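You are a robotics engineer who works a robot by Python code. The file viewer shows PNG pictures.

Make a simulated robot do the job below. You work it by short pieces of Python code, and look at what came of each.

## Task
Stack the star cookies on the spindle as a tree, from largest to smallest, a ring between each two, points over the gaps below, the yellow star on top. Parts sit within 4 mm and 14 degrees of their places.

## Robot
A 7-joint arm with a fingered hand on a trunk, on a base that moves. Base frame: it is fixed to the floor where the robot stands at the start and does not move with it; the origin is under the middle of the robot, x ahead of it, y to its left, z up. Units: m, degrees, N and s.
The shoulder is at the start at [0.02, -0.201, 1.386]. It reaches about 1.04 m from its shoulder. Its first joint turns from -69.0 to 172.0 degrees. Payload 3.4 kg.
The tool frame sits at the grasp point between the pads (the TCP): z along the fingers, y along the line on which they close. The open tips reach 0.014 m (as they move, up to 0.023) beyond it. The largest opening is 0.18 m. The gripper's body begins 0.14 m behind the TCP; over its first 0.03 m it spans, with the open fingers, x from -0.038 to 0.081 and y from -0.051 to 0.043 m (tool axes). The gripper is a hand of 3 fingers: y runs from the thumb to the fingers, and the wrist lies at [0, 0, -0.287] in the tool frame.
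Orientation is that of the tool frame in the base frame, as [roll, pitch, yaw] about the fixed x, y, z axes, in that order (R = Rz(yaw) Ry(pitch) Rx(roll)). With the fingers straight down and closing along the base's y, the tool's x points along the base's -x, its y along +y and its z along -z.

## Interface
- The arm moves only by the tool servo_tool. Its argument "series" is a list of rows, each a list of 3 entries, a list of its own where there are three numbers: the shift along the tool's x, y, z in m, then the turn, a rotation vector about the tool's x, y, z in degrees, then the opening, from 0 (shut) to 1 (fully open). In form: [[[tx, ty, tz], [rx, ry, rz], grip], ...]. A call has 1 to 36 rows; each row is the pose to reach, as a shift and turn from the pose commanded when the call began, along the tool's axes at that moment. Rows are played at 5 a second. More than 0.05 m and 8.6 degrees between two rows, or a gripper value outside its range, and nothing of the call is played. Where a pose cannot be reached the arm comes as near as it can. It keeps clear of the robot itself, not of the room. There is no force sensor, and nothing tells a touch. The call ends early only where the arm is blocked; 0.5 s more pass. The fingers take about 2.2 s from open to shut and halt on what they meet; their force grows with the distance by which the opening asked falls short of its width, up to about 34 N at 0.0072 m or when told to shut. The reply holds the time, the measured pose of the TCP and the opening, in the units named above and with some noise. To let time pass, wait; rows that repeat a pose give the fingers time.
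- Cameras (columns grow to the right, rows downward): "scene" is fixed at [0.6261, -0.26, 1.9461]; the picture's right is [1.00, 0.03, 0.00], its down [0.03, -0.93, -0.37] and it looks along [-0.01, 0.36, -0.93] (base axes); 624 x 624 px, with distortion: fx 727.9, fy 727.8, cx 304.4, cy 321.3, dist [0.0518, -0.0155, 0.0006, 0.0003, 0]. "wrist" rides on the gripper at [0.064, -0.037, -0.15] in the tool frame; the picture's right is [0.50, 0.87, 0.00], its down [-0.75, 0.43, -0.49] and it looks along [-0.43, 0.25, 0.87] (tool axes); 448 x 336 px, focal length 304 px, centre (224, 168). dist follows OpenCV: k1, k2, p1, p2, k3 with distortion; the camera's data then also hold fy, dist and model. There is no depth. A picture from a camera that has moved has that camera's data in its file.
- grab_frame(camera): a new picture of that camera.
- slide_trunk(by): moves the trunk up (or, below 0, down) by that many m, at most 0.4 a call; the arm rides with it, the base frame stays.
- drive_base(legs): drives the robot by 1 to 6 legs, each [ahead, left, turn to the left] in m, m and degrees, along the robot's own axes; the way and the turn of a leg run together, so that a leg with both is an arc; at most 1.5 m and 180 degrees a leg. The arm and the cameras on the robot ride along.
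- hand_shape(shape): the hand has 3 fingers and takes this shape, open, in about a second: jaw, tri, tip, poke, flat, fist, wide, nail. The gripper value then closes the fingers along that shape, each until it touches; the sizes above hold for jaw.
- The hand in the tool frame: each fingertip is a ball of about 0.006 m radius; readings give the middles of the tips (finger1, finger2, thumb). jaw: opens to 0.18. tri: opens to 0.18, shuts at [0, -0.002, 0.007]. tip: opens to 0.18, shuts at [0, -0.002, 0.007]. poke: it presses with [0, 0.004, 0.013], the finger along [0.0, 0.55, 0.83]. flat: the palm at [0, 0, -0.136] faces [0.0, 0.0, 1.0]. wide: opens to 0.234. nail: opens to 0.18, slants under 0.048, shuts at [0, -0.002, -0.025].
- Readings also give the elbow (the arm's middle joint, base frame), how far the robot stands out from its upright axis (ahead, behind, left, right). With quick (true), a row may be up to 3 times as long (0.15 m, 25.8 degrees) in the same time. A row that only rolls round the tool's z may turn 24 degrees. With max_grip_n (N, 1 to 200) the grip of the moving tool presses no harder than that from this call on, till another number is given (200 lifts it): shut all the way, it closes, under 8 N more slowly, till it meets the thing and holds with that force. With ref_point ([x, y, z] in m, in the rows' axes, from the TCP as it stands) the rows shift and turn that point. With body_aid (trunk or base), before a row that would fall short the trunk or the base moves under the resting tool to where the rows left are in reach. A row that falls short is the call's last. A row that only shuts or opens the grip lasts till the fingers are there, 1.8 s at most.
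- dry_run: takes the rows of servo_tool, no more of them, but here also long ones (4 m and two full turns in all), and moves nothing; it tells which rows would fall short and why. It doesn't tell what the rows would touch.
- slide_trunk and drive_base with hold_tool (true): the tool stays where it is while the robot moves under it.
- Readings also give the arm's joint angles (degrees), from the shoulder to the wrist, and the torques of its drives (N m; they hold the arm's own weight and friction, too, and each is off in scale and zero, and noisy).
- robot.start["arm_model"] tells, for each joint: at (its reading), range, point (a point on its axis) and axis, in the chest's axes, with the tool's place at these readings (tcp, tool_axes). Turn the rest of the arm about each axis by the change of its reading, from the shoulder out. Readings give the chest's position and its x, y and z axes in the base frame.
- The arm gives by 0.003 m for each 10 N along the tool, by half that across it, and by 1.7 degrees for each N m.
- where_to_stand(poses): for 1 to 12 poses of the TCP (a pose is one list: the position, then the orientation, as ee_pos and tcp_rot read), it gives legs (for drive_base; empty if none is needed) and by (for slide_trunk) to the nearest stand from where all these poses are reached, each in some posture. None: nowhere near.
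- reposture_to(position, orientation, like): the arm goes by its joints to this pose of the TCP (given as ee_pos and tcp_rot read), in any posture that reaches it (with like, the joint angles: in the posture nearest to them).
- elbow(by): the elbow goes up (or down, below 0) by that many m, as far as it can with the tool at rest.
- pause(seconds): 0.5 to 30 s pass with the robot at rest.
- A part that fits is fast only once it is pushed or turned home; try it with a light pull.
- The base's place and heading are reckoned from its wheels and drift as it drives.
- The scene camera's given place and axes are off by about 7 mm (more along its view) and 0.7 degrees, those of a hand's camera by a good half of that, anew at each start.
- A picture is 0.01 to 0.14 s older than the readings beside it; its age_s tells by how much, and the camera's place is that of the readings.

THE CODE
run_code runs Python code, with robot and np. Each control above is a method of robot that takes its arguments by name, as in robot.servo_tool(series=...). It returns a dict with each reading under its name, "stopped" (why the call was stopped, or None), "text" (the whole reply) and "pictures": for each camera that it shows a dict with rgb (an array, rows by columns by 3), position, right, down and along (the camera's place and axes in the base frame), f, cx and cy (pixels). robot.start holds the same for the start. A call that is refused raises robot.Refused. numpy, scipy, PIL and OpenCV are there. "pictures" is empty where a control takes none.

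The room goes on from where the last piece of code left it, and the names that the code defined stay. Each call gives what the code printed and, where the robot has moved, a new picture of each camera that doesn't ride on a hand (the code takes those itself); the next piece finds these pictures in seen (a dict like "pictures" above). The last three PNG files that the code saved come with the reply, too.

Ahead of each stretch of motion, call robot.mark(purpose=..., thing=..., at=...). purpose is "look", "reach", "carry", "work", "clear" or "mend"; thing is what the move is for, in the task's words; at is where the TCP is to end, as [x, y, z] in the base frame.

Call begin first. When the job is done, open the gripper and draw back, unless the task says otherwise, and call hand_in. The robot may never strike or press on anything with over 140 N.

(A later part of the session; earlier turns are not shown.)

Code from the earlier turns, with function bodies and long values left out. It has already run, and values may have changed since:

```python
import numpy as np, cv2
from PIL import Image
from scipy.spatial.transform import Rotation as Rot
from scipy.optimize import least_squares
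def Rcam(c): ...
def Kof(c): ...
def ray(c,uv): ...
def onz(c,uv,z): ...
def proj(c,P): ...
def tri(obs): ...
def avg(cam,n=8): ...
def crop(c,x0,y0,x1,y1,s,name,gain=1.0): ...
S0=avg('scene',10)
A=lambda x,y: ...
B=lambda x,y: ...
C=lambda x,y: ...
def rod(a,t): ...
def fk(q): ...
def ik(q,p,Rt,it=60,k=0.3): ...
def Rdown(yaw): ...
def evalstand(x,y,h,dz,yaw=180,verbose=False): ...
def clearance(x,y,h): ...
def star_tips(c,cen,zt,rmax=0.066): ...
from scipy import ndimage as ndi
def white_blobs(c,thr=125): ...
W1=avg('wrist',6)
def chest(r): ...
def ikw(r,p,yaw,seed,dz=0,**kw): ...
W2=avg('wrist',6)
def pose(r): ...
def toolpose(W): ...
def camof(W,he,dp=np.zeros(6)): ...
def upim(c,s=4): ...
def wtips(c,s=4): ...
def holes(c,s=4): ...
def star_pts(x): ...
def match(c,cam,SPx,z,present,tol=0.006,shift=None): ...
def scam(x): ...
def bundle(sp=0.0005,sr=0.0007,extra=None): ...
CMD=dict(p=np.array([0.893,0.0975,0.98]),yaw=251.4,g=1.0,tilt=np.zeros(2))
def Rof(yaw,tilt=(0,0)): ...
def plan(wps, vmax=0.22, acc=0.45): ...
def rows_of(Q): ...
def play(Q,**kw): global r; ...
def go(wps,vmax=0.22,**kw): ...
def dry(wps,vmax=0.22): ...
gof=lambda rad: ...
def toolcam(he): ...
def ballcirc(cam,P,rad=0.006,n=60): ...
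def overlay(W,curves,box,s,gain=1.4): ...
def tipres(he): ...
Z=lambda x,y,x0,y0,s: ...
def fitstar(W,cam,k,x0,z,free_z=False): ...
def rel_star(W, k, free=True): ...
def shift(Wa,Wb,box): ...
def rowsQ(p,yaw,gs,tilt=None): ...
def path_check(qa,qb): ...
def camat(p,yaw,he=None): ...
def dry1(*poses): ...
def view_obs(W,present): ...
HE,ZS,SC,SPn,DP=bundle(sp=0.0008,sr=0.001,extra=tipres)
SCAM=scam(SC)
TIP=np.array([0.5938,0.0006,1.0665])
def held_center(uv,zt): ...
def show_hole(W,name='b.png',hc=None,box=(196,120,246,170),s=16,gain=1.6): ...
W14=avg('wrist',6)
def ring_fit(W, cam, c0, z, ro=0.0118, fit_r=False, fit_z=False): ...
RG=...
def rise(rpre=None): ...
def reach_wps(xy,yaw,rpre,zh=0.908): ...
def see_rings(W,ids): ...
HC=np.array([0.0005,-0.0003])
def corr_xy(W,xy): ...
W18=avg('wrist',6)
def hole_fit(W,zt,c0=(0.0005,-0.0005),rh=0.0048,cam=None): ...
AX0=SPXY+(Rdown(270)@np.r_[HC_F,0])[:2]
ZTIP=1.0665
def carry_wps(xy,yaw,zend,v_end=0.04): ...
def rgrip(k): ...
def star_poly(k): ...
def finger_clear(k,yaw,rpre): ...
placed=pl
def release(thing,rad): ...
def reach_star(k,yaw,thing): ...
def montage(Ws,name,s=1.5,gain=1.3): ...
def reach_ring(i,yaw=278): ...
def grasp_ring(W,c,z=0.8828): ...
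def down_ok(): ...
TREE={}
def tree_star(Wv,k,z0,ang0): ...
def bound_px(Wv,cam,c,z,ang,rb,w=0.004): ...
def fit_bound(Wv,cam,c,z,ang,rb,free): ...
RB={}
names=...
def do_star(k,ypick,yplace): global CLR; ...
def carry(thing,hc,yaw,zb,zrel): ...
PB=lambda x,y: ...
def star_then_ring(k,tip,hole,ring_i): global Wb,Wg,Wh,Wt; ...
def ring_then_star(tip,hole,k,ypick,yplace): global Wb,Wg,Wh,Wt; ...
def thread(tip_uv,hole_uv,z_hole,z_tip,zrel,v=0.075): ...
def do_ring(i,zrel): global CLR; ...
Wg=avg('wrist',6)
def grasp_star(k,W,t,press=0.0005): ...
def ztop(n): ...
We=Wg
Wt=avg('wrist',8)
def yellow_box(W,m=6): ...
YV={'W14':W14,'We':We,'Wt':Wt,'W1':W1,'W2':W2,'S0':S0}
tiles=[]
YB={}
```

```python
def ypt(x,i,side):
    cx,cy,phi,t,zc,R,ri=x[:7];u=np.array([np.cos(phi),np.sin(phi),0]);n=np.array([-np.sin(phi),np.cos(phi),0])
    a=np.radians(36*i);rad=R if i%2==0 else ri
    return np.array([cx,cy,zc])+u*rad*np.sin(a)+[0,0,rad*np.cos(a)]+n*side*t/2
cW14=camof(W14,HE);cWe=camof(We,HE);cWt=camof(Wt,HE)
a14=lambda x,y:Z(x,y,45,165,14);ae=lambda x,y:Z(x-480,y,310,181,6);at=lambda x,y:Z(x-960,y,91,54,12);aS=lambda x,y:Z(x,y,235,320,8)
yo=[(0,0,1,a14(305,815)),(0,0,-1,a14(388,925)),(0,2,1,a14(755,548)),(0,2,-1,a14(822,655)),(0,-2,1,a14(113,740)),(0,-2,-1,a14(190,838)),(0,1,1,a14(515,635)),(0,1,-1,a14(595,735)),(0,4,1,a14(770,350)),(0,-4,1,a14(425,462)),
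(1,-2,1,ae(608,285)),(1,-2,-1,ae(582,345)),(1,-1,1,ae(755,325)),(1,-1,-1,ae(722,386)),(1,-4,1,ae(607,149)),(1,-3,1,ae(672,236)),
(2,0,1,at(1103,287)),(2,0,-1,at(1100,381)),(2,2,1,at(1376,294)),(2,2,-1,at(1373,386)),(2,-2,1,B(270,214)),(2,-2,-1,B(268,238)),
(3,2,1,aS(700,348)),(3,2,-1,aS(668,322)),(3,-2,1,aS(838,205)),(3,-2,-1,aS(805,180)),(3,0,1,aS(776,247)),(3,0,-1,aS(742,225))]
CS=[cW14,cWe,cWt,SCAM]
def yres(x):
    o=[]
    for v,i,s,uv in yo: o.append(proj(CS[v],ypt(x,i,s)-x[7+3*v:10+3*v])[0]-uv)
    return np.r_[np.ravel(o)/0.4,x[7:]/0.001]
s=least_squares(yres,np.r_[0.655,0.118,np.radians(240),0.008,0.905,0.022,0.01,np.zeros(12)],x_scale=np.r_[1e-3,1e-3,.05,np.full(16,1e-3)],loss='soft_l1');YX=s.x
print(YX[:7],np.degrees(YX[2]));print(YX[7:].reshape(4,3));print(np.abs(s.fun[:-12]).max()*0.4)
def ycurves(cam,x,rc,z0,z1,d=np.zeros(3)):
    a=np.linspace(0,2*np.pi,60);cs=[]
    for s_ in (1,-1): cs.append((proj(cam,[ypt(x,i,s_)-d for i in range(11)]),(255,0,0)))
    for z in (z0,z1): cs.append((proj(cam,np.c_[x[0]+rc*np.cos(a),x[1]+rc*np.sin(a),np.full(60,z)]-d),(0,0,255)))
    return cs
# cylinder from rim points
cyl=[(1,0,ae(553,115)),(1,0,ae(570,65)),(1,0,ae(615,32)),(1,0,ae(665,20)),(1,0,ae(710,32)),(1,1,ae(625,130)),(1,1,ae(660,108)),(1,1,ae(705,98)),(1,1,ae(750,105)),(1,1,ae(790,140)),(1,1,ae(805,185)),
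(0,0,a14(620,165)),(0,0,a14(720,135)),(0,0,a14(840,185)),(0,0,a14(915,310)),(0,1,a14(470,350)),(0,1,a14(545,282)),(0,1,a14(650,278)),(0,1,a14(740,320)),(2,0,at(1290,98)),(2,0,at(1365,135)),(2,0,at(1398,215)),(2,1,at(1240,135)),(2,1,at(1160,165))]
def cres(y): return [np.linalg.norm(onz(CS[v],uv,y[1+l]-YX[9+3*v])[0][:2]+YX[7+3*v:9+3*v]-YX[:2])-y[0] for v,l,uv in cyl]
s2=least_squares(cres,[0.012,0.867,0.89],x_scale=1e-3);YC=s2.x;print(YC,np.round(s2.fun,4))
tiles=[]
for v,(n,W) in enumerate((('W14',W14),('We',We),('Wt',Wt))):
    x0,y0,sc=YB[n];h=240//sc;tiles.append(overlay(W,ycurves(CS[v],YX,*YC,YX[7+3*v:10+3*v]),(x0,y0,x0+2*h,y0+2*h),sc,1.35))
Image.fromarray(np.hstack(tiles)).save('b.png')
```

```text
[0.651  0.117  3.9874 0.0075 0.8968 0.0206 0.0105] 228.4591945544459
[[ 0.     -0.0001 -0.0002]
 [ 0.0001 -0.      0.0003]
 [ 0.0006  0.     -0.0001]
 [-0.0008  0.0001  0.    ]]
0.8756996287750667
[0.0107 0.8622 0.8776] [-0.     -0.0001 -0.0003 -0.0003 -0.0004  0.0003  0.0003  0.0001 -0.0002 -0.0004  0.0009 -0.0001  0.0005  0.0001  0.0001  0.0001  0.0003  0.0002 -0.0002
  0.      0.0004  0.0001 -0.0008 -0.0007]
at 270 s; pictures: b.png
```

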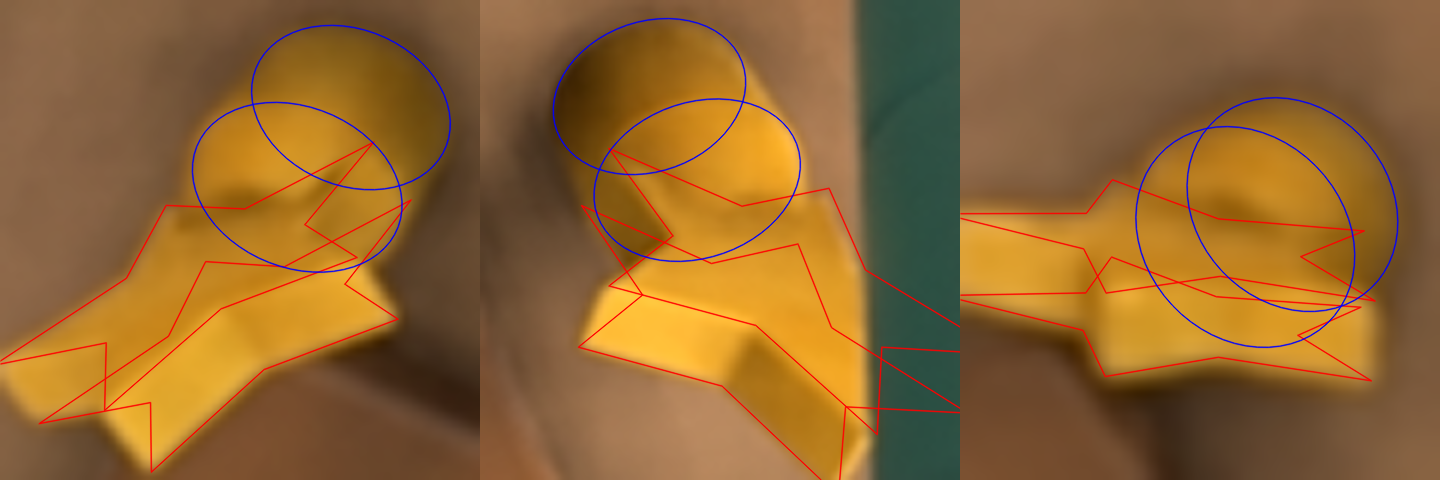

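```python
tc=toolcam(HE)
def onx0(uv):
    d=ray(tc,uv)[0];return tc['position']-d*tc['position'][0]/d[0]
for n,p in (('tip',(590,395)),('pad back',(500,385)),('joint',(462,412)),('link',(300,435)),('knuckle',(90,470)),('upper',(70,700)),('upper',(60,1000))):
    P=onx0(B(*p));print(n,P,'px/mm',304/((P-tc['position'])@tc['along'])/1000*3)
Sn=avg('scene',6)
print('ring board corner',onz(SCAM,[(335,342),(245,338.5)],0.872), onz(cWt,[B(297,250),B(475,503)],0.872))
print('star board edge',onz(SCAM,[(357,330),(360,380)],0.872))
d=TIP[:2]-YX[:2];print(np.linalg.norm(d),np.degrees(np.arctan2(d[1],d[0]))%360)
# how the yellow star would look in the closed hand, over the ring-grip picture
Image.fromarray(overlay(W18,[(proj(tc,[[0,-y,z] for y,z in ((0.011,0.012),(0.011,-0.002),(0.0125,-0.003),(0.010,-0.012),(0.02,-0.026),(0.006,-0.028),(0,-0.04))]),(255,255,0))],(0,80,260,260),5,1.4)).save('a.png')
```

```text
tip [ 0.     -0.0154  0.005 ] px/mm 5.533287051749361
pad back [ 0.     -0.0307 -0.0091] px/mm 6.1285270411112
joint [ 0.     -0.0341 -0.024 ] px/mm 6.75624229826609
link [ 0.     -0.0497 -0.0488] px/mm 8.321939544411283
knuckle [ 0.     -0.0625 -0.0705] px/mm 10.414055791348494
upper [ 0.    -0.05  -0.096] px/mm 13.34582837560832
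upper [ 0.     -0.0393 -0.116 ] px/mm 17.0419359867472
ring board corner [[0.6623 0.1453 0.872 ]
 [0.5208 0.1503 0.872 ]] [[0.651  0.1434 0.872 ]
 [0.5187 0.1502 0.872 ]]
star board edge [[0.6972 0.1657 0.872 ]
 [0.7003 0.0834 0.872 ]]
0.12972085323799887 243.83879274353671
at 270 s; pictures: a.png
```

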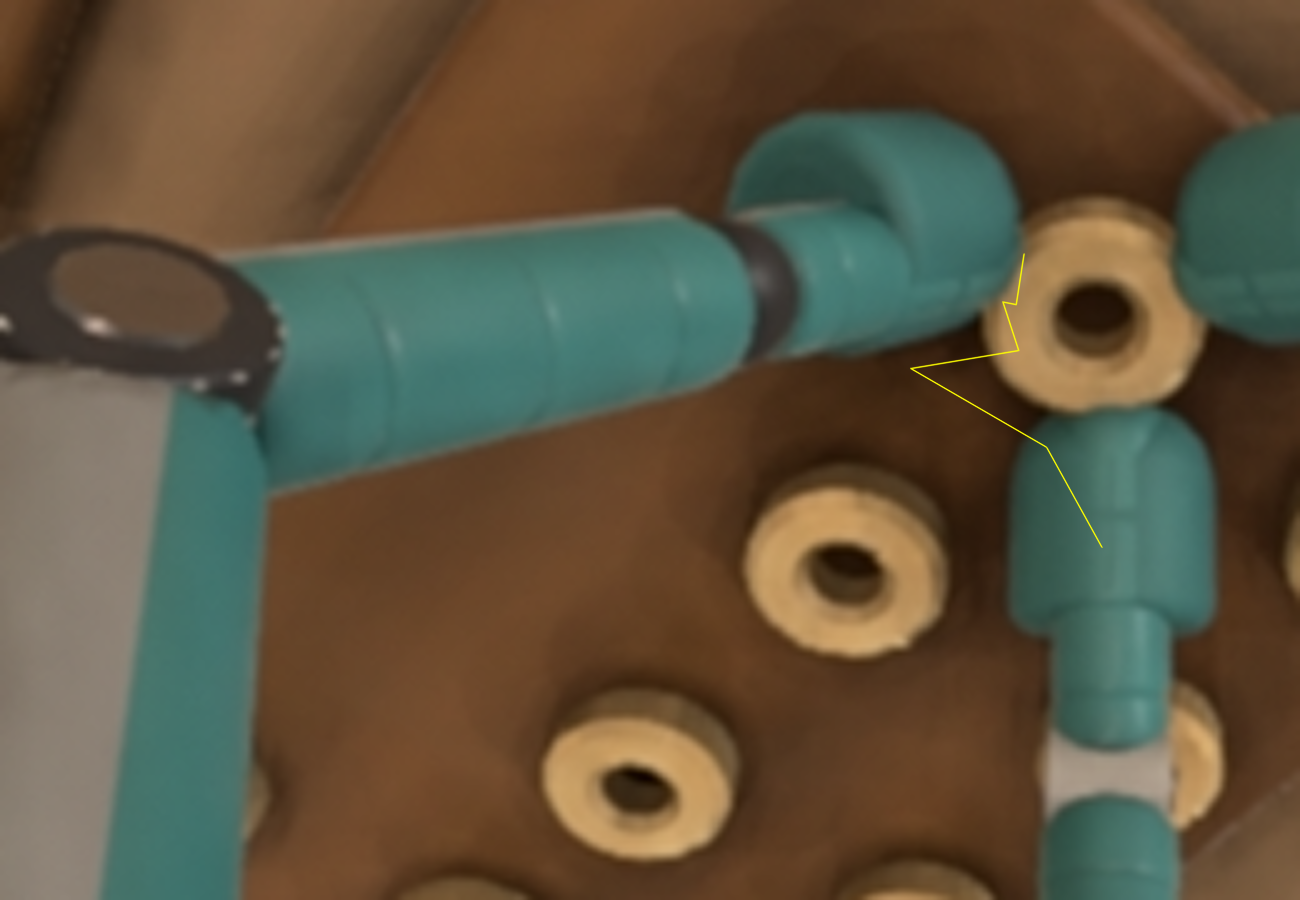

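```python
robot.mark(purpose='reach',thing='yellow star',at=[0.651,0.117,0.8765])
w=reach_wps(YX[:2],303,0.031,zh=0.938);t=dry(w);print(t);assert t.startswith('every')
go(w)
Wy=avg('wrist',8);cy_=camof(Wy,HE);print(toolpose(Wy)[0])
crop(Wy,0,0,448,336,2,'a.png',1.3)
Image.fromarray(overlay(Wy,ycurves(cy_,YX,*YC),(172,75,272,165),12,1.35)).save('b.png')
```

```text
every row is in reach
fingertips at the last pose, as now bent (base frame): [[0.652, 0.092, 0.931], [0.628, 0.128, 0.931], [0.672, 0.13, 0.931]]
t 272.2 n 8 stopped None cmd [0.651 0.117 0.938] 303.0 | meas [0.6512, 0.1148, 0.9382] [179.8, 0.3, -56.9] gap 0.0488 
   q [83.6, 48.5, -86.1, 110.2, -95.6, 89.8, 84.5] elbow [0.8417, -0.188, 1.2318] chest z 1.2687 
   tq [24.16, 2.07, 12.3, -0.57, 0.6, -0.01, -0.16] tips [[0.0274, 0.0156, 0.0065], [-0.0265, 0.0157, 0.0067], [-0.0001, -0.031, 0.0071]]
[0.6525 0.1176 0.9386]
at 272 s; pictures: scene, a.png, b.png
```

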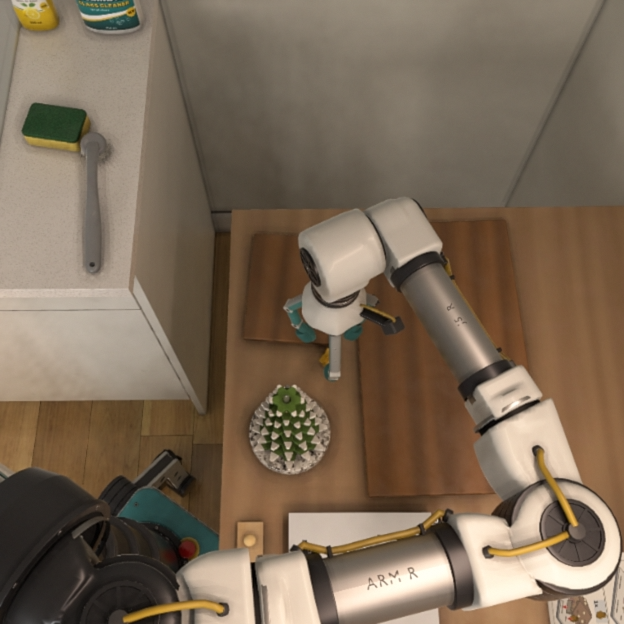

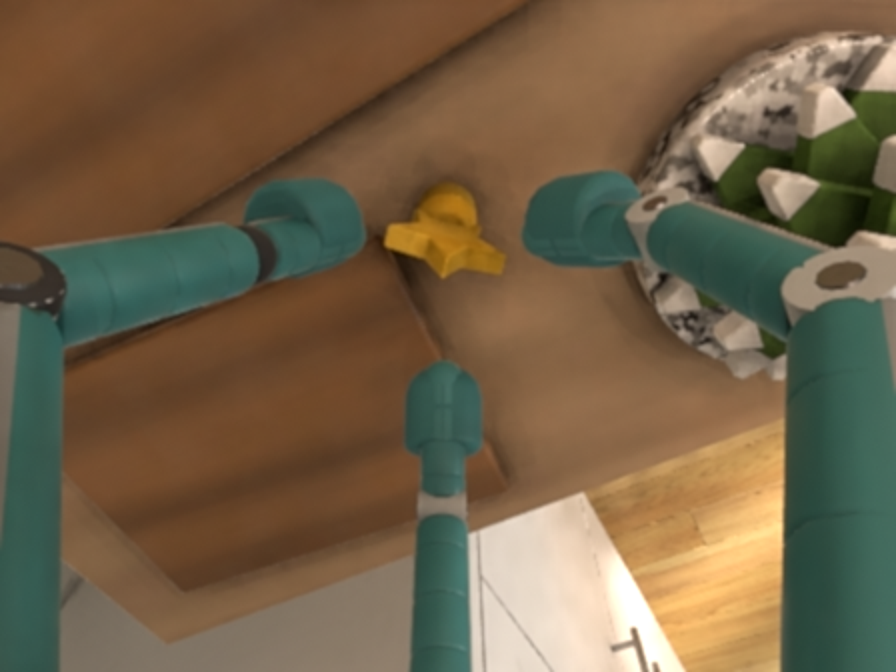

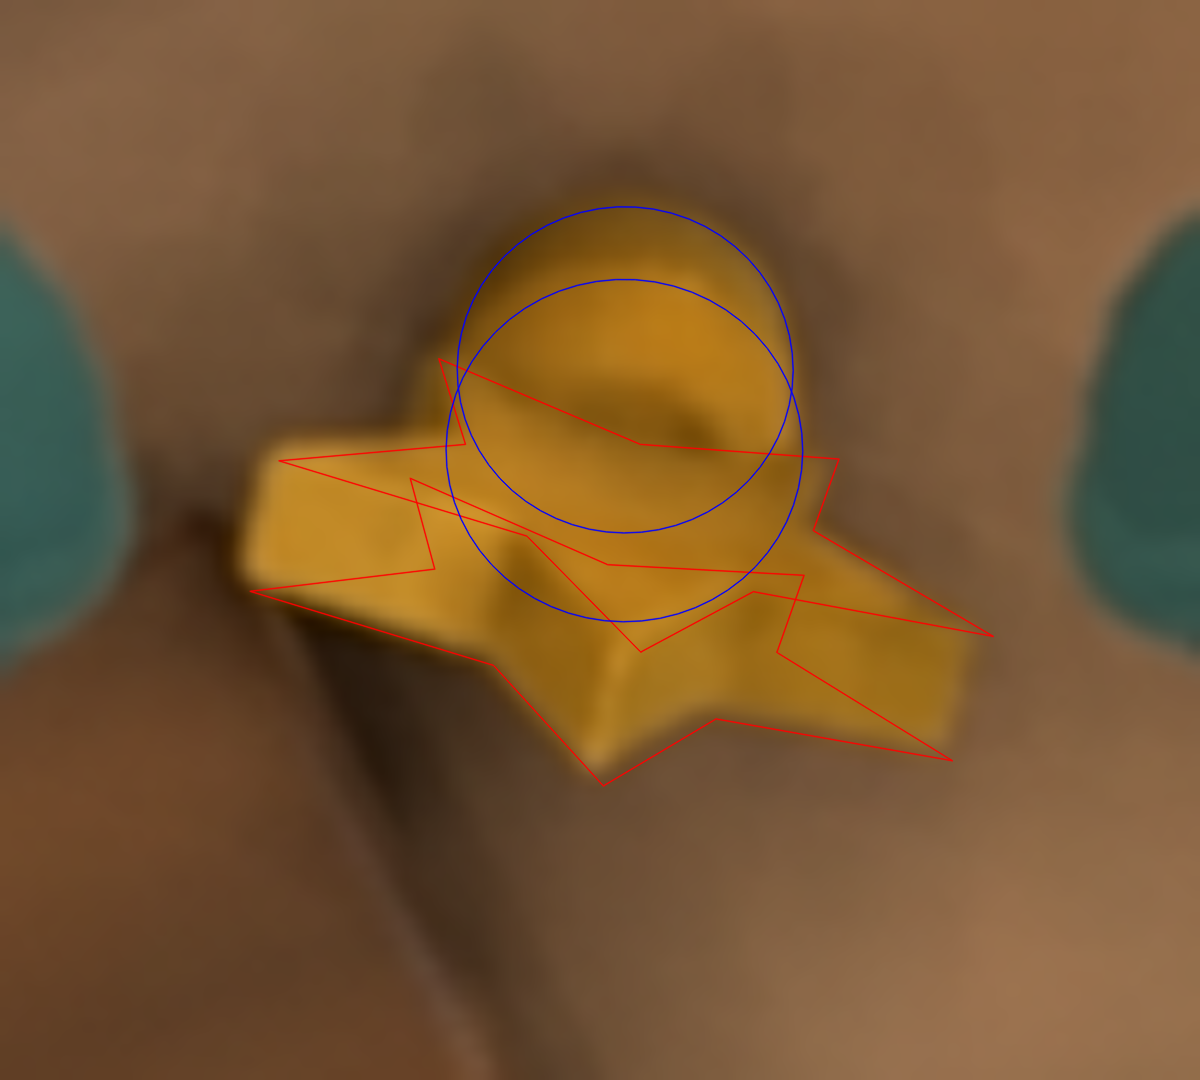

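```python
uc=proj(cy_,[YX[0],YX[1],0.90])[0]+np.array([-10,-14])/12
cyy=onz(cy_,uc,0.90)[0];print(cyy)
p,R=toolpose(Wy);d=cyy[:2]-(p+R@np.r_[HC,0.03])[:2];print(d)
xy=CMD['p'][:2]+d
go([dict(p=[*xy,0.926],v=0.08,blend=0.004),dict(p=[*xy,0.903],v=0.07,blend=0.001),dict(p=[*xy,0.887],g=gof(0.023),v=0.05,blend=0.001),dict(p=[*xy,0.8757],v=0.035)])
Wy2=avg('wrist',8);print(toolpose(Wy2)[0])
crop(Wy2,0,0,448,336,2,'a.png',1.3)
YX2=YX.copy();YX2[:2]=cyy[:2]
Image.fromarray(overlay(Wy2,ycurves(camof(Wy2,HE),YX2,*YC),(162,95,282,205),10,1.5)).save('b.png')
```

```text
[0.652  0.1171 0.9   ]
[-0.001  -0.0002]
t 274.7 n 10 stopped None cmd [0.65   0.1168 0.8757] 303.0 | meas [0.6508, 0.1154, 0.8764] [179.8, 0.3, -56.9] gap 0.0354 
   q [78.1, 47.8, -88.5, 108.4, -101.1, 84.8, 84.0] elbow [0.839, -0.1851, 1.2047] chest z 1.2687 
   tq [23.92, 3.06, 12.0, -0.16, 0.57, -0.03, -0.23] tips [[0.0195, 0.0112, 0.0074], [-0.0203, 0.012, 0.0078], [-0.0002, -0.0244, 0.0077]]
[0.651  0.1164 0.877 ]
at 275 s; pictures: scene, a.png, b.png
```

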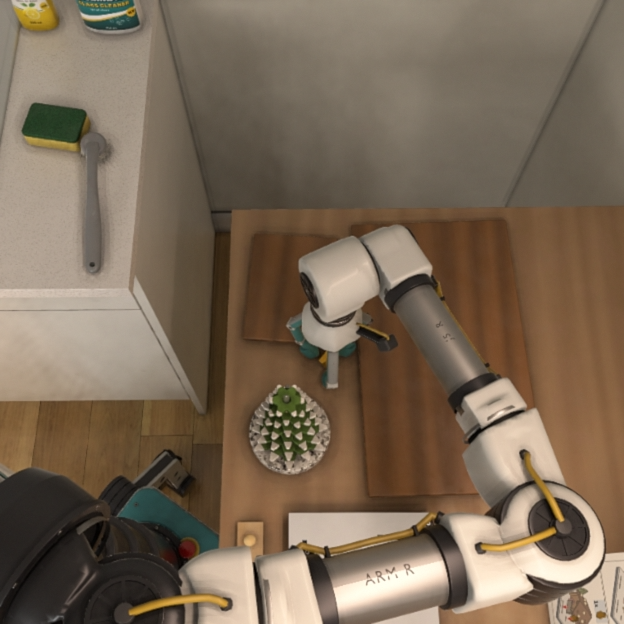

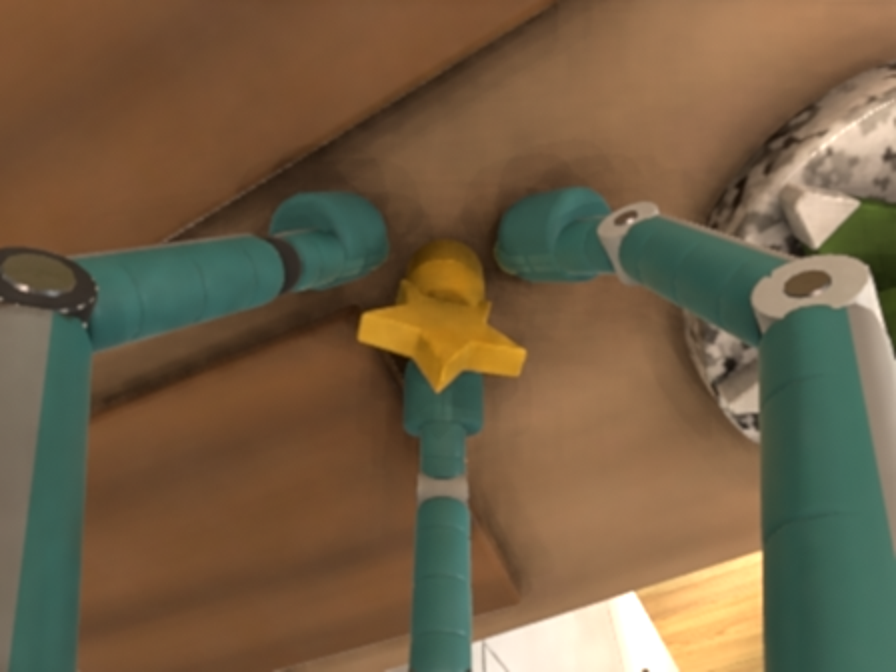

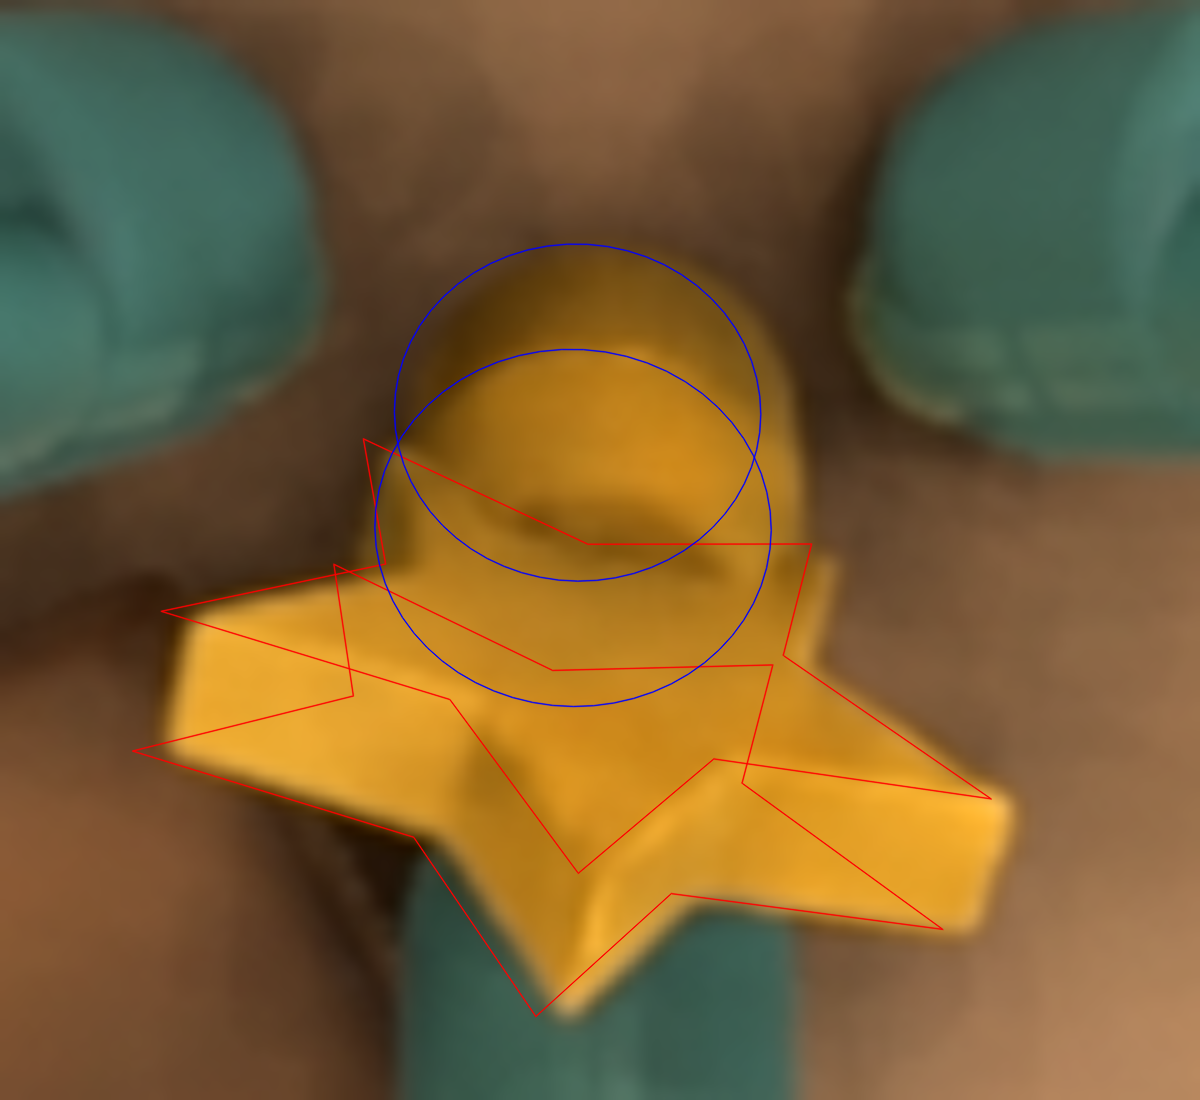

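```python
play(rowsQ(CMD['p'],303,[gof(0.019),0.0]),max_grip_n=8)
Wy3=avg('wrist',8)
crop(Wy3,0,0,448,336,2,'a.png',1.3);crop(Wy3,162,95,282,205,10,'b.png',1.5)
```

```text
t 276.3 n 2 stopped None cmd [0.65   0.1168 0.8757] 303.0 | meas [0.6509, 0.1152, 0.8762] [179.8, 0.3, -56.9] gap 0.0223 
   q [78.1, 47.9, -88.5, 108.4, -101.2, 84.8, 84.0] elbow [0.839, -0.1851, 1.2047] chest z 1.2687 
   tq [24.4, 2.2, 12.53, -0.13, 0.65, 0.06, -0.2] tips [[0.0133, 0.0075, 0.0063], [-0.0126, 0.007, 0.0064], [0.0003, -0.0134, 0.0056]]
at 276 s; pictures: scene, a.png, b.png
```

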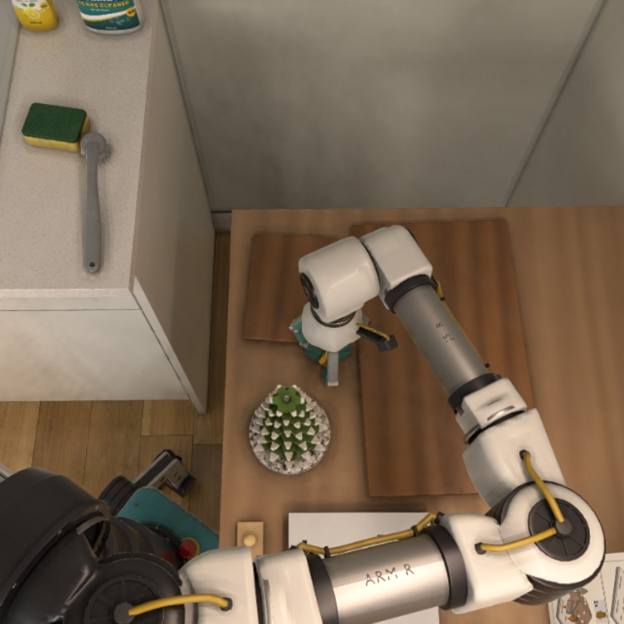

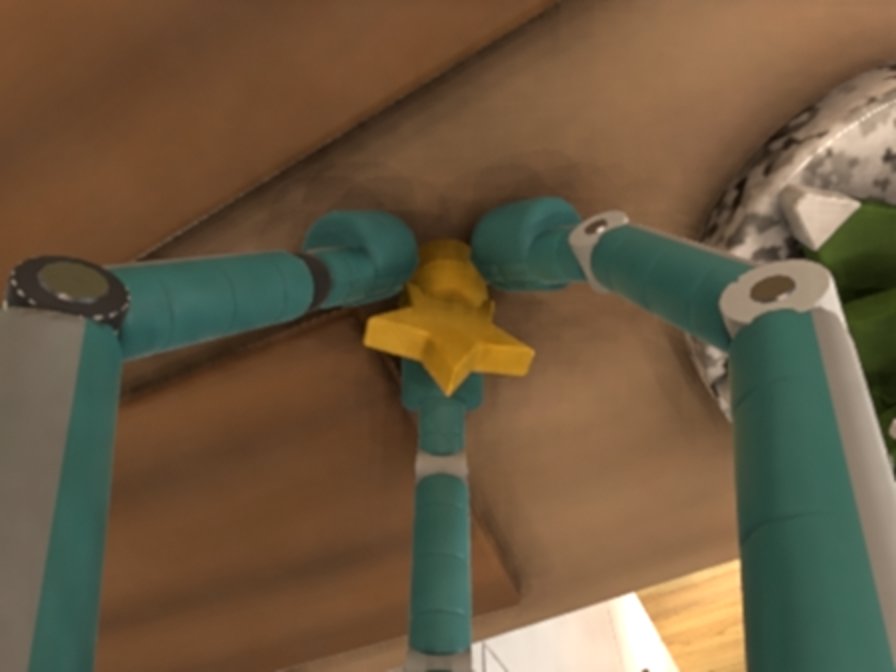

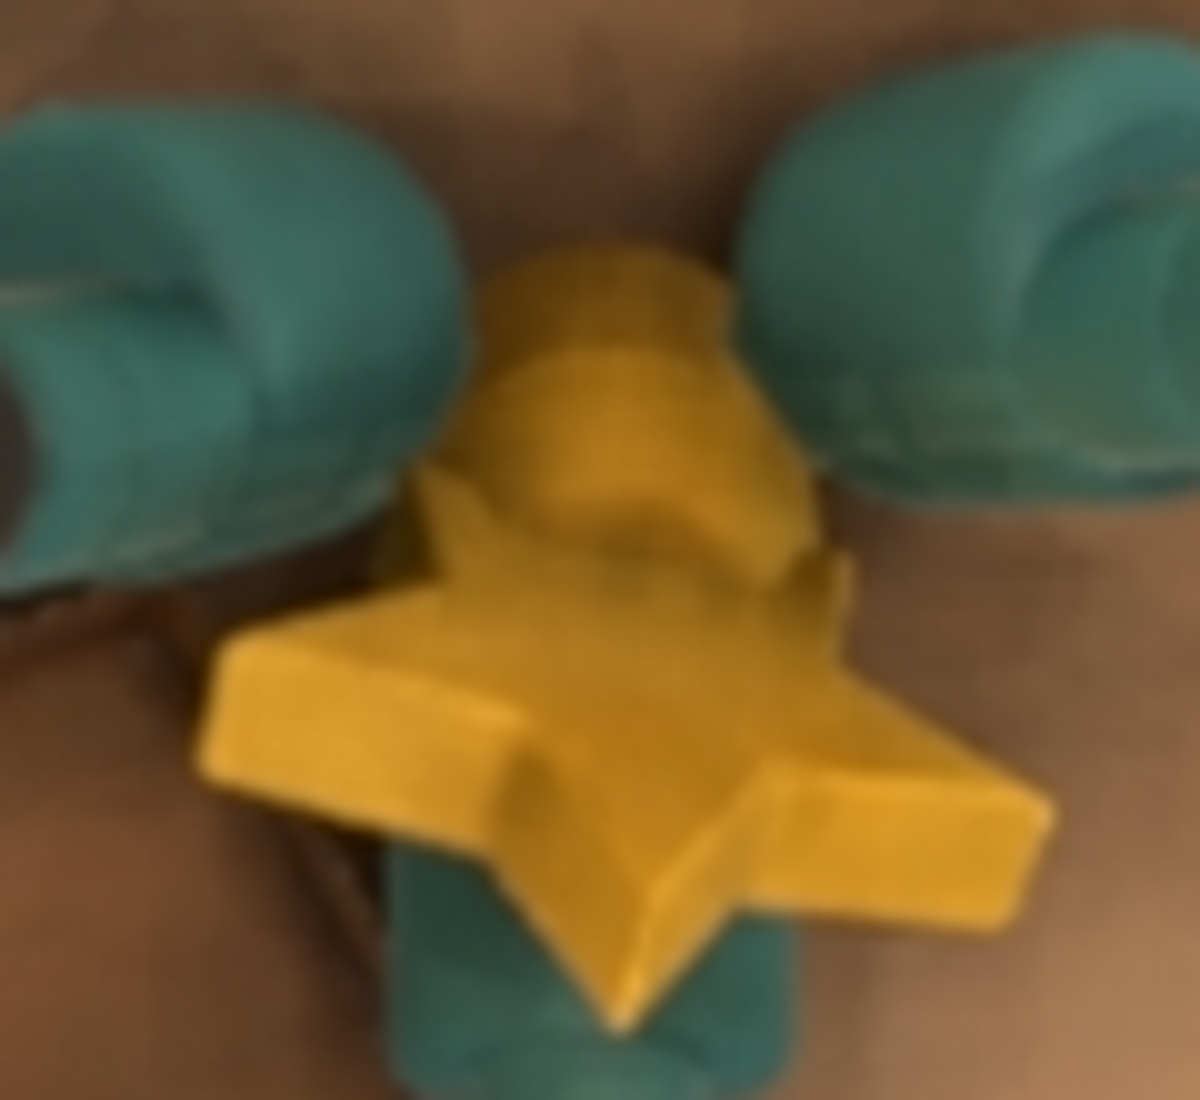

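```python
YM=np.r_[0,0,0,YX[3],YX[4]-YC[1],YX[5],YX[6]]     # model: origin at the socket's mouth, z up
def yfit(pts,box=(162,95,10),x0=None,rim=None,upright=False):
    Rw=Rdown(0)   # tool axes -> upright axes
    def P(x,q): return (Rw.T@Rot.from_rotvec([x[3],x[4],0]).as_matrix()@Rot.from_euler('z',x[5]).as_matrix()@np.array(q).T).T+x[:3]
    a=np.linspace(0,2*np.pi,360)
    def res(x):
        o=[(proj(tc,P(x,[ypt(YM,i,s)]))[0]-Z(*uv,*box))/0.4 for (i,s),uv in pts.items()];o=list(np.ravel(o))
        for z,uv in (rim or []):
            C_=proj(tc,P(x,np.c_[YC[0]*np.cos(a),YC[0]*np.sin(a),np.full(360,z)]));cen=C_.mean(0);u=np.array(Z(*uv,*box));dv=(u-cen)/np.linalg.norm(u-cen)
            k=np.argmax(((C_-cen)@dv)/np.linalg.norm(C_-cen,axis=1));o.append((u-C_[k])@dv/0.4)
        o+=[(x[2]-0.0145)/0.0015]
        if upright: o+=[x[3]/0.003,x[4]/0.003]
        return np.array(o)
    s=least_squares(res,[0,0,0.0145,0,0,np.radians(228.5-303)],x_scale=[1e-3]*3+[0.02]*3,loss='soft_l1');x=s.x
    print('mouth (tool)',x[:3],'tilt deg',np.degrees(x[3:5]),'turn',np.degrees(x[5]).round(1),'max px',(np.abs(s.fun).max()*0.4).round(2));return x
p2={(-2,1):(190,612),(-2,-1):(165,748),(2,1):(1018,800),(2,-1):(973,932),(0,1):(607,875),(0,-1):(568,1020),(1,1):(742,762),(1,-1):(697,898),(-1,1):(480,700),(-1,-1):(442,838),(4,1):(838,555),(-4,1):(395,440)}
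p3={(-2,1):(228,640),(-2,-1):(197,770),(2,1):(1058,805),(2,-1):(1005,925),(0,1):(655,895),(0,-1):(620,1040),(1,1):(775,765),(1,-1):(735,905),(-1,1):(525,715),(-1,-1):(487,862),(4,1):(848,552),(-4,1):(418,462)}
x2=yfit(p2,rim=[(0,(610,240)),(0.0154,(605,345))]);x2u=yfit(p2,rim=[(0,(610,240)),(0.0154,(605,345))],upright=True)
x3=yfit(p3,rim=[(0,(615,243)),(0.0154,(615,345))])
```

```text
mouth (tool) [0.0008 0.0001 0.0148] tilt deg [-0.0257 -0.8021] turn -74.6 max px 1.04
mouth (tool) [ 0.0006 -0.      0.0144] tilt deg [-0.0065 -0.1735] turn -74.8 max px 0.74
mouth (tool) [0.0009 0.0004 0.015 ] tilt deg [ 2.1592 -0.6635] turn -73.9 max px 1.2
at 276 s; pictures: none, as the robot has not moved
```

```python
yawY=344.0;mouth=np.array([0.0007,0.0003,0.0146])
tiltY=-(Rot.from_euler('z',yawY,degrees=True).as_matrix()[:2,:2]@np.array([2.2,0.1]))
pY=np.r_[AX0+[0,-0.0008],ZTIP+0.004]-Rof(yawY,tiltY)@mouth;print(pY,tiltY)
robot.mark(purpose='carry',thing='yellow star',at=[float(pY[0]),float(pY[1]),1.064])
CLR=0.10;w=carry_wps(pY[:2],yawY,pY[2]);w[2]['tilt']=tiltY*0.8;w[3]['tilt']=tiltY
t=dry(w);print(t);assert t.startswith('every')
go(w)
Wy4=avg('wrist',10);Sy4=avg('scene',8)
print(toolpose(Wy4)[0],Rot.from_matrix(toolpose(Wy4)[1]).as_euler('xyz',degrees=True))
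crop(Wy4,0,0,448,336,3,'a.png',1.3);crop(Wy4,162,95,282,205,10,'b.png',1.3);crop(Sy4,250,360,330,440,12,'c.png',1.4)
```

```text
[0.593  0.0013 1.0851] [-2.1423  0.5103]
every row is in reach
fingertips at the last pose, as now bent (base frame): [[0.605, -0.01, 1.079], [0.579, -0.002, 1.079], [0.597, 0.014, 1.079]]
t 279.3 n 12 stopped None cmd [0.593  0.0013 1.0851] 344.0 | meas [0.5924, -0.0003, 1.0866] [177.8, 0.0, -16.2] gap 0.021 
   q [94.2, 54.3, -77.8, 129.1, -77.5, 101.6, 58.5] elbow [0.847, -0.2237, 1.3017] chest z 1.2821 
   tq [19.6, 0.34, 9.92, -2.43, 0.63, 0.06, -0.21] tips [[0.0123, 0.0069, 0.0065], [-0.0134, 0.0053, 0.0061], [-0.001, -0.0148, 0.0063]]
[0.5928 0.0013 1.0861] [177.7594  -0.0079 -16.1607]
at 279 s; pictures: scene, a.png, b.png, c.png
```

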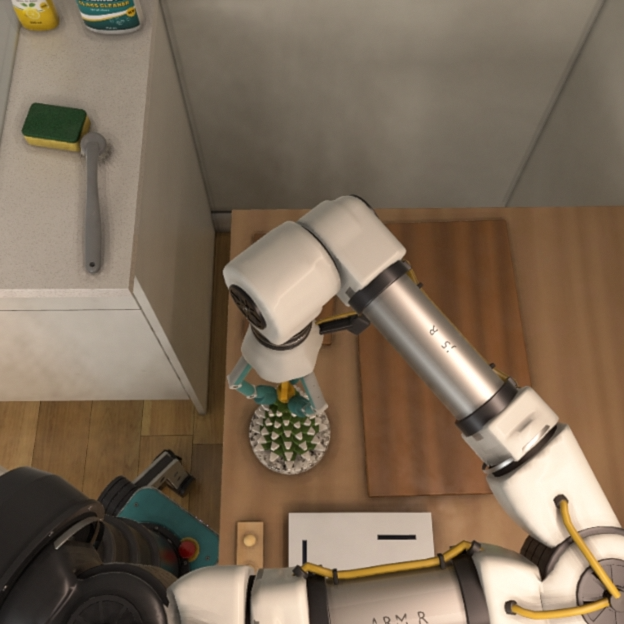

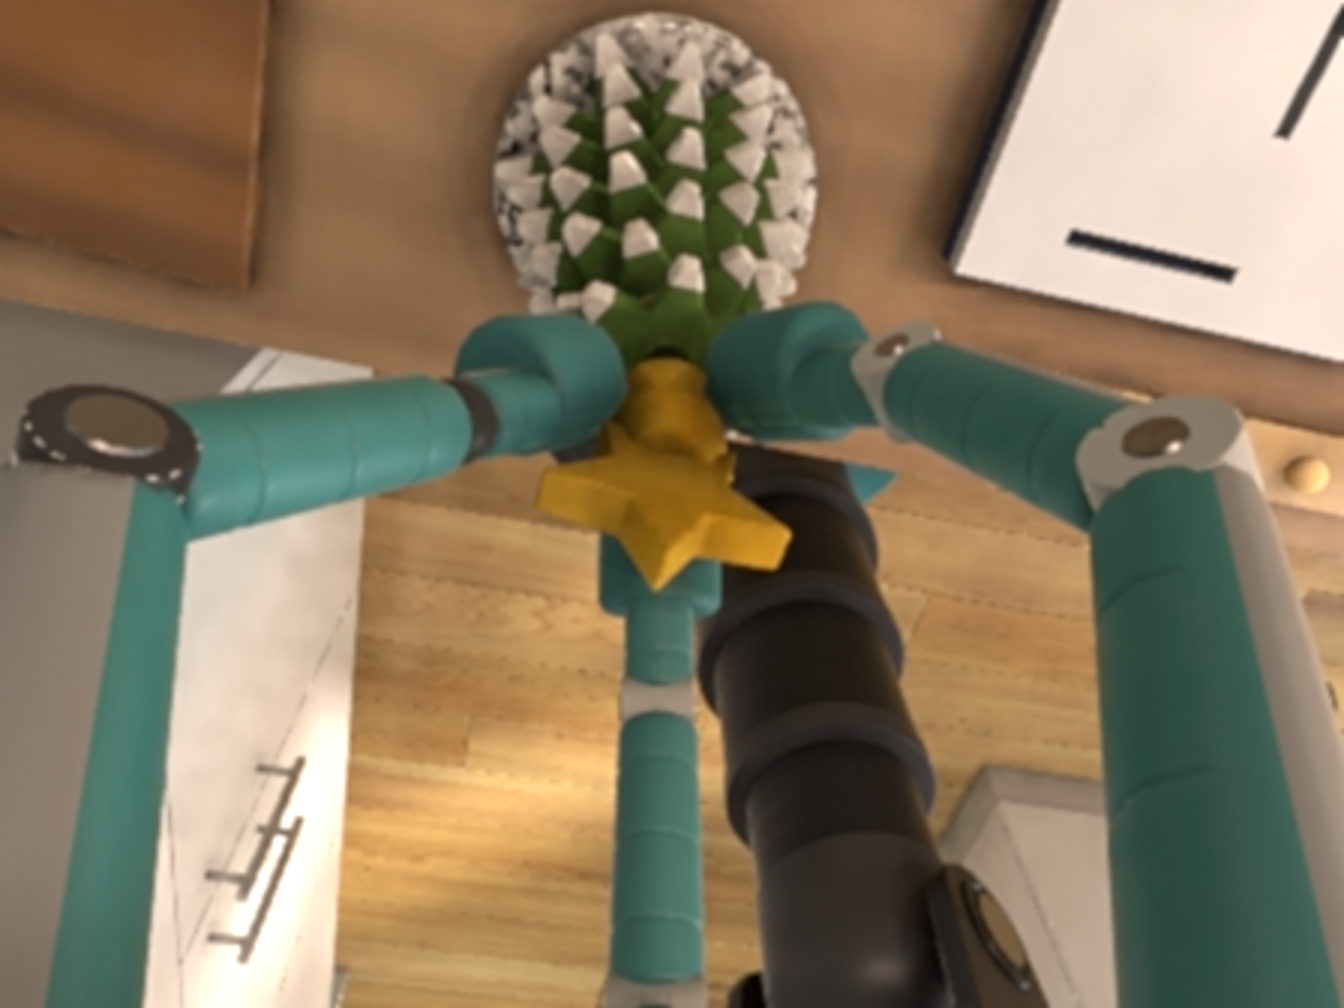

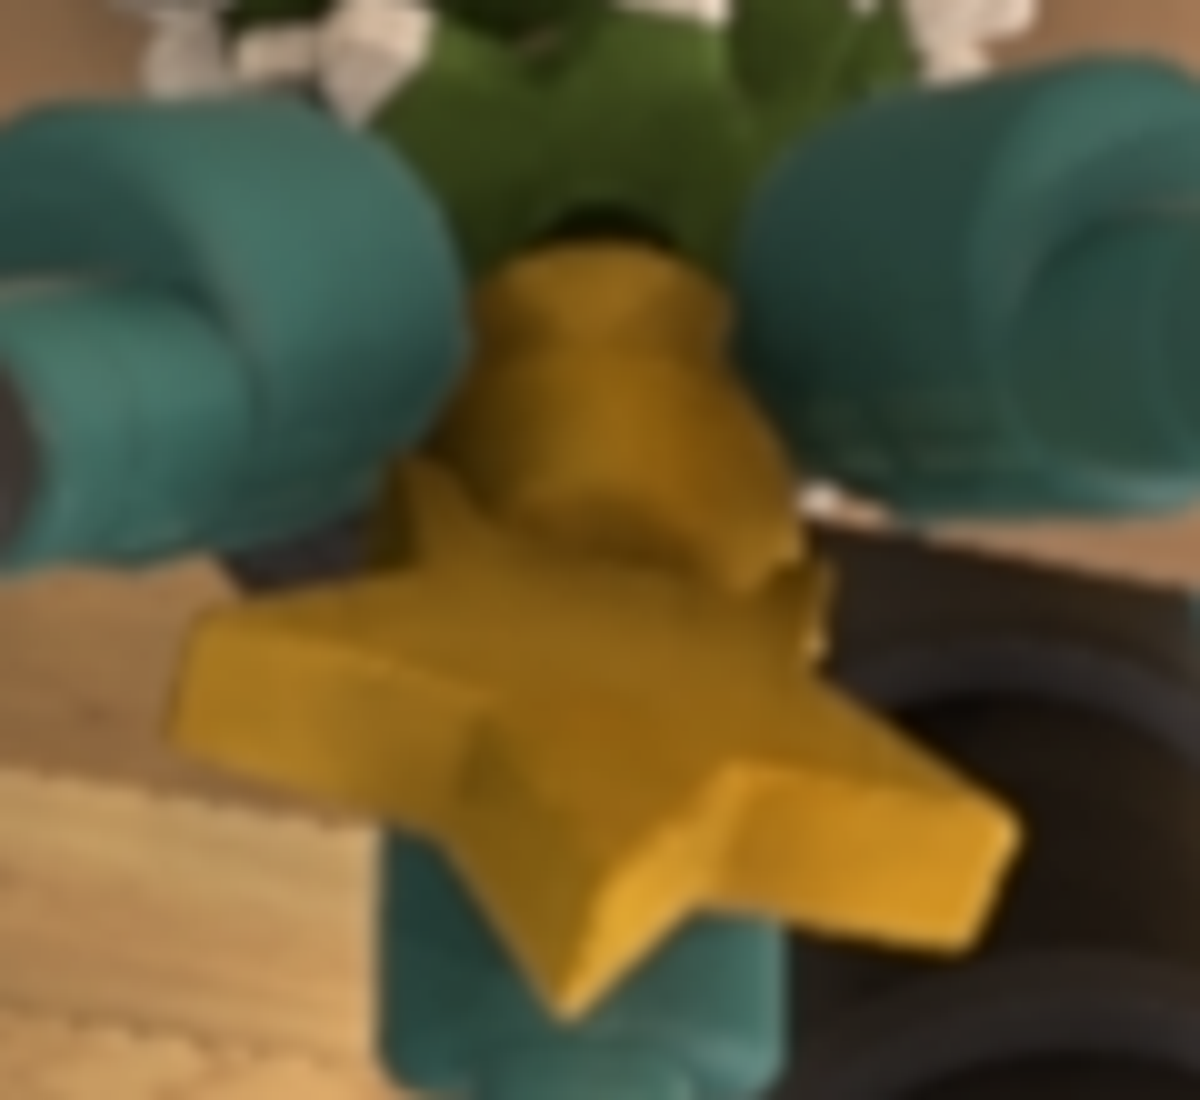

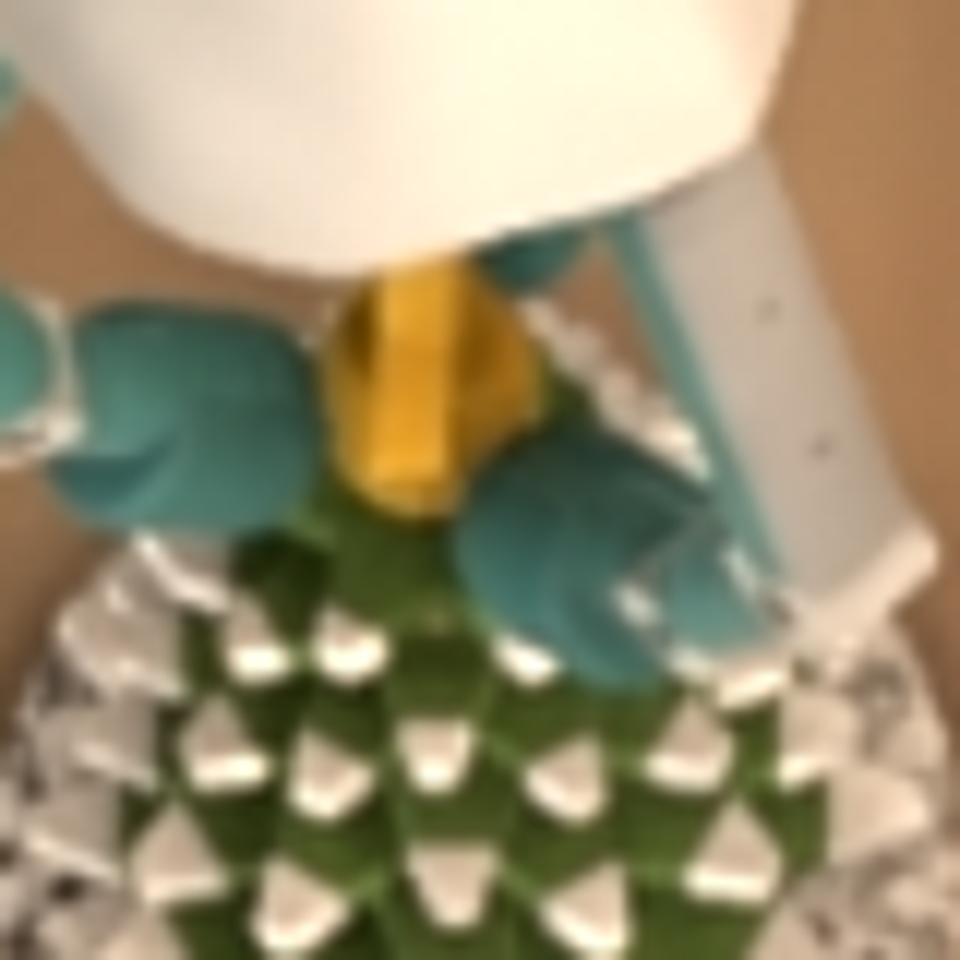

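```python
p4={(-2,1):(198,615),(-2,-1):(167,745),(2,1):(1023,820),(2,-1):(968,952),(0,1):(610,880),(0,-1):(568,1025),(1,1):(735,765),(1,-1):(700,905),(-1,1):(490,697),(-1,-1):(445,838),(4,1):(828,560),(-4,1):(400,450)}
x4=yfit(p4,rim=[(0,(605,240)),(0.0154,(605,345))])
cW=camof(Wy4,HE);pT,RT=toolpose(Wy4)
zE=1.0497
# star e in the earlier picture: tip against star centre
cWt=camof(Wt,HE);oe=fit_bound(Wt,cWt,TIP,zE,0,RB['e'],'z');print(oe)
a=np.linspace(0,2*np.pi,60)
def circ(c,r_,z): return np.c_[c[0]+r_*np.cos(a),c[1]+r_*np.sin(a),np.full(60,z)]
def bnd(c,z,ang): 
    out=[]
    for j in range(6):
        t_=np.radians(ang+60*j);d=np.array([np.cos(t_),np.sin(t_)]);n=np.array([-d[1],d[0]]);out.append(np.c_[[c+RB['e']*d-0.004*n,c+RB['e']*d+0.004*n],[z,z]])
    return out
im1=overlay(Wt,[(proj(cWt,circ(oe[0],0.0051,oe[1])),(255,0,0)),(proj(cWt,[*oe[0],ZTIP]),(255,0,0))]+[(proj(cWt,b),(0,0,255)) for b in bnd(oe[0],oe[1],0)],(183,75,263,155),9,1.5)
c0=TIP[:2]
im2=overlay(Wy4,[(proj(cW,circ(c0,0.0051,zE)),(255,0,0))]+[(proj(cW,b),(0,0,255)) for b in bnd(c0,zE,0)],(183,75,263,155),9,1.9)
Image.fromarray(np.hstack([im1,im2])).save('b.png')
print('mouth world',pT+RT@x4[:3])
```

```text
mouth (tool) [0.0007 0.0003 0.0146] tilt deg [-0.0126 -0.6464] turn -76.3 max px 1.42
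(array([0.592 , 0.0021]), 1.0493, 0.01819, 5, np.float64(3e-05))
mouth world [0.5933 0.0003 1.0715]
at 279 s; pictures: b.png
```

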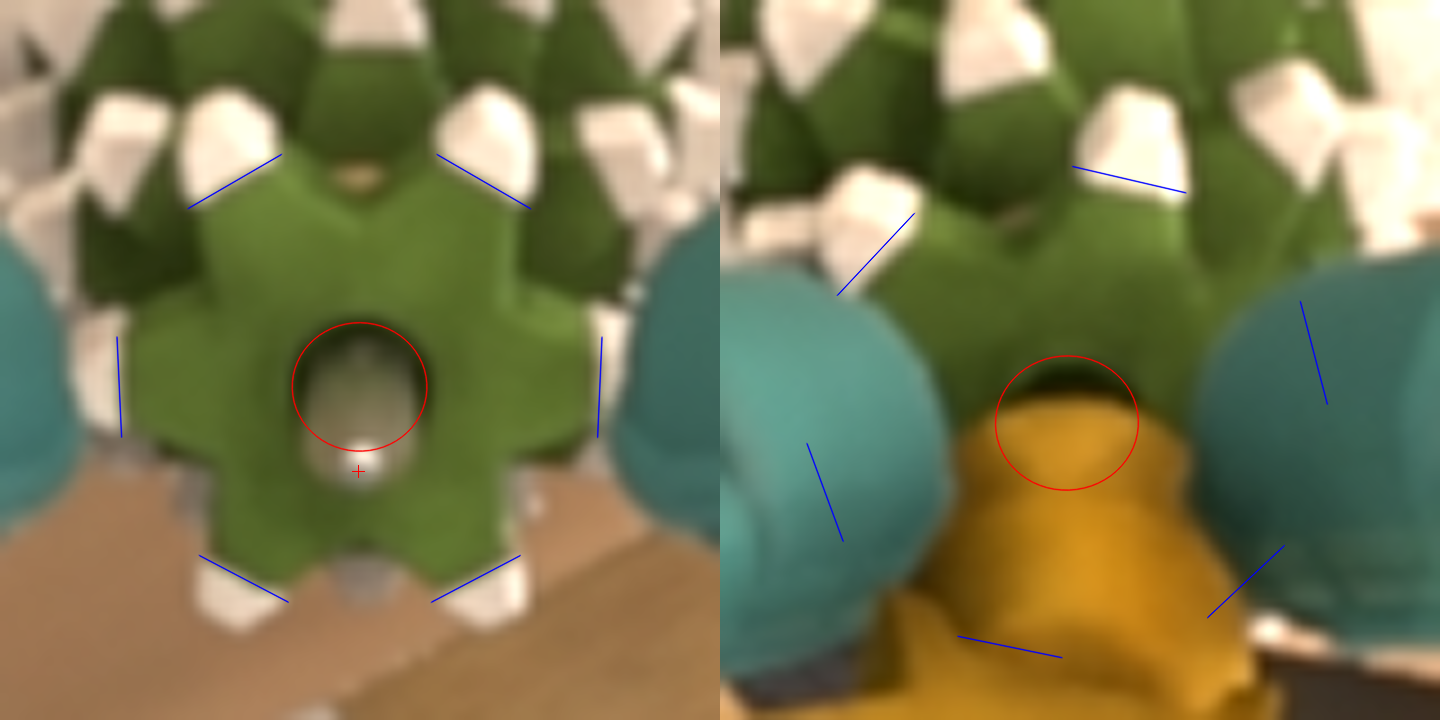

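```python
xy=CMD['p'][:2]+[0.0005,-0.0009]
go([dict(p=[*xy,CMD['p'][2]-0.0015],v=0.015,blend=0.0007),dict(p=[*xy,1.0640],v=0.02)])
Wy5=avg('wrist',10);Sy5=avg('scene',8)
print(toolpose(Wy5)[0],Rot.from_matrix(toolpose(Wy5)[1]).as_euler('xyz',degrees=True))
crop(Wy5,0,0,448,336,2,'a.png',1.3);crop(Wy5,162,95,282,205,10,'b.png',1.5);crop(Sy5,250,360,330,440,10,'c.png',1.4)
```

```text
t 281.2 n 6 stopped None cmd [0.5935 0.0004 1.064 ] 344.0 | meas [0.5931, -0.0009, 1.0647] [177.8, 0.0, -16.2] gap 0.0205 
   q [91.9, 55.0, -78.8, 130.1, -80.2, 100.1, 58.3] elbow [0.8498, -0.2265, 1.2948] chest z 1.2821 
   tq [19.25, -0.15, 9.75, -2.03, 0.56, 0.01, -0.15] tips [[0.0122, 0.0055, 0.0063], [-0.0128, 0.0053, 0.0053], [0.0, -0.0145, 0.0053]]
[0.5927 0.0015 1.065 ] [177.7562  -0.0077 -16.1571]
at 281 s; pictures: scene, a.png, b.png, c.png
```

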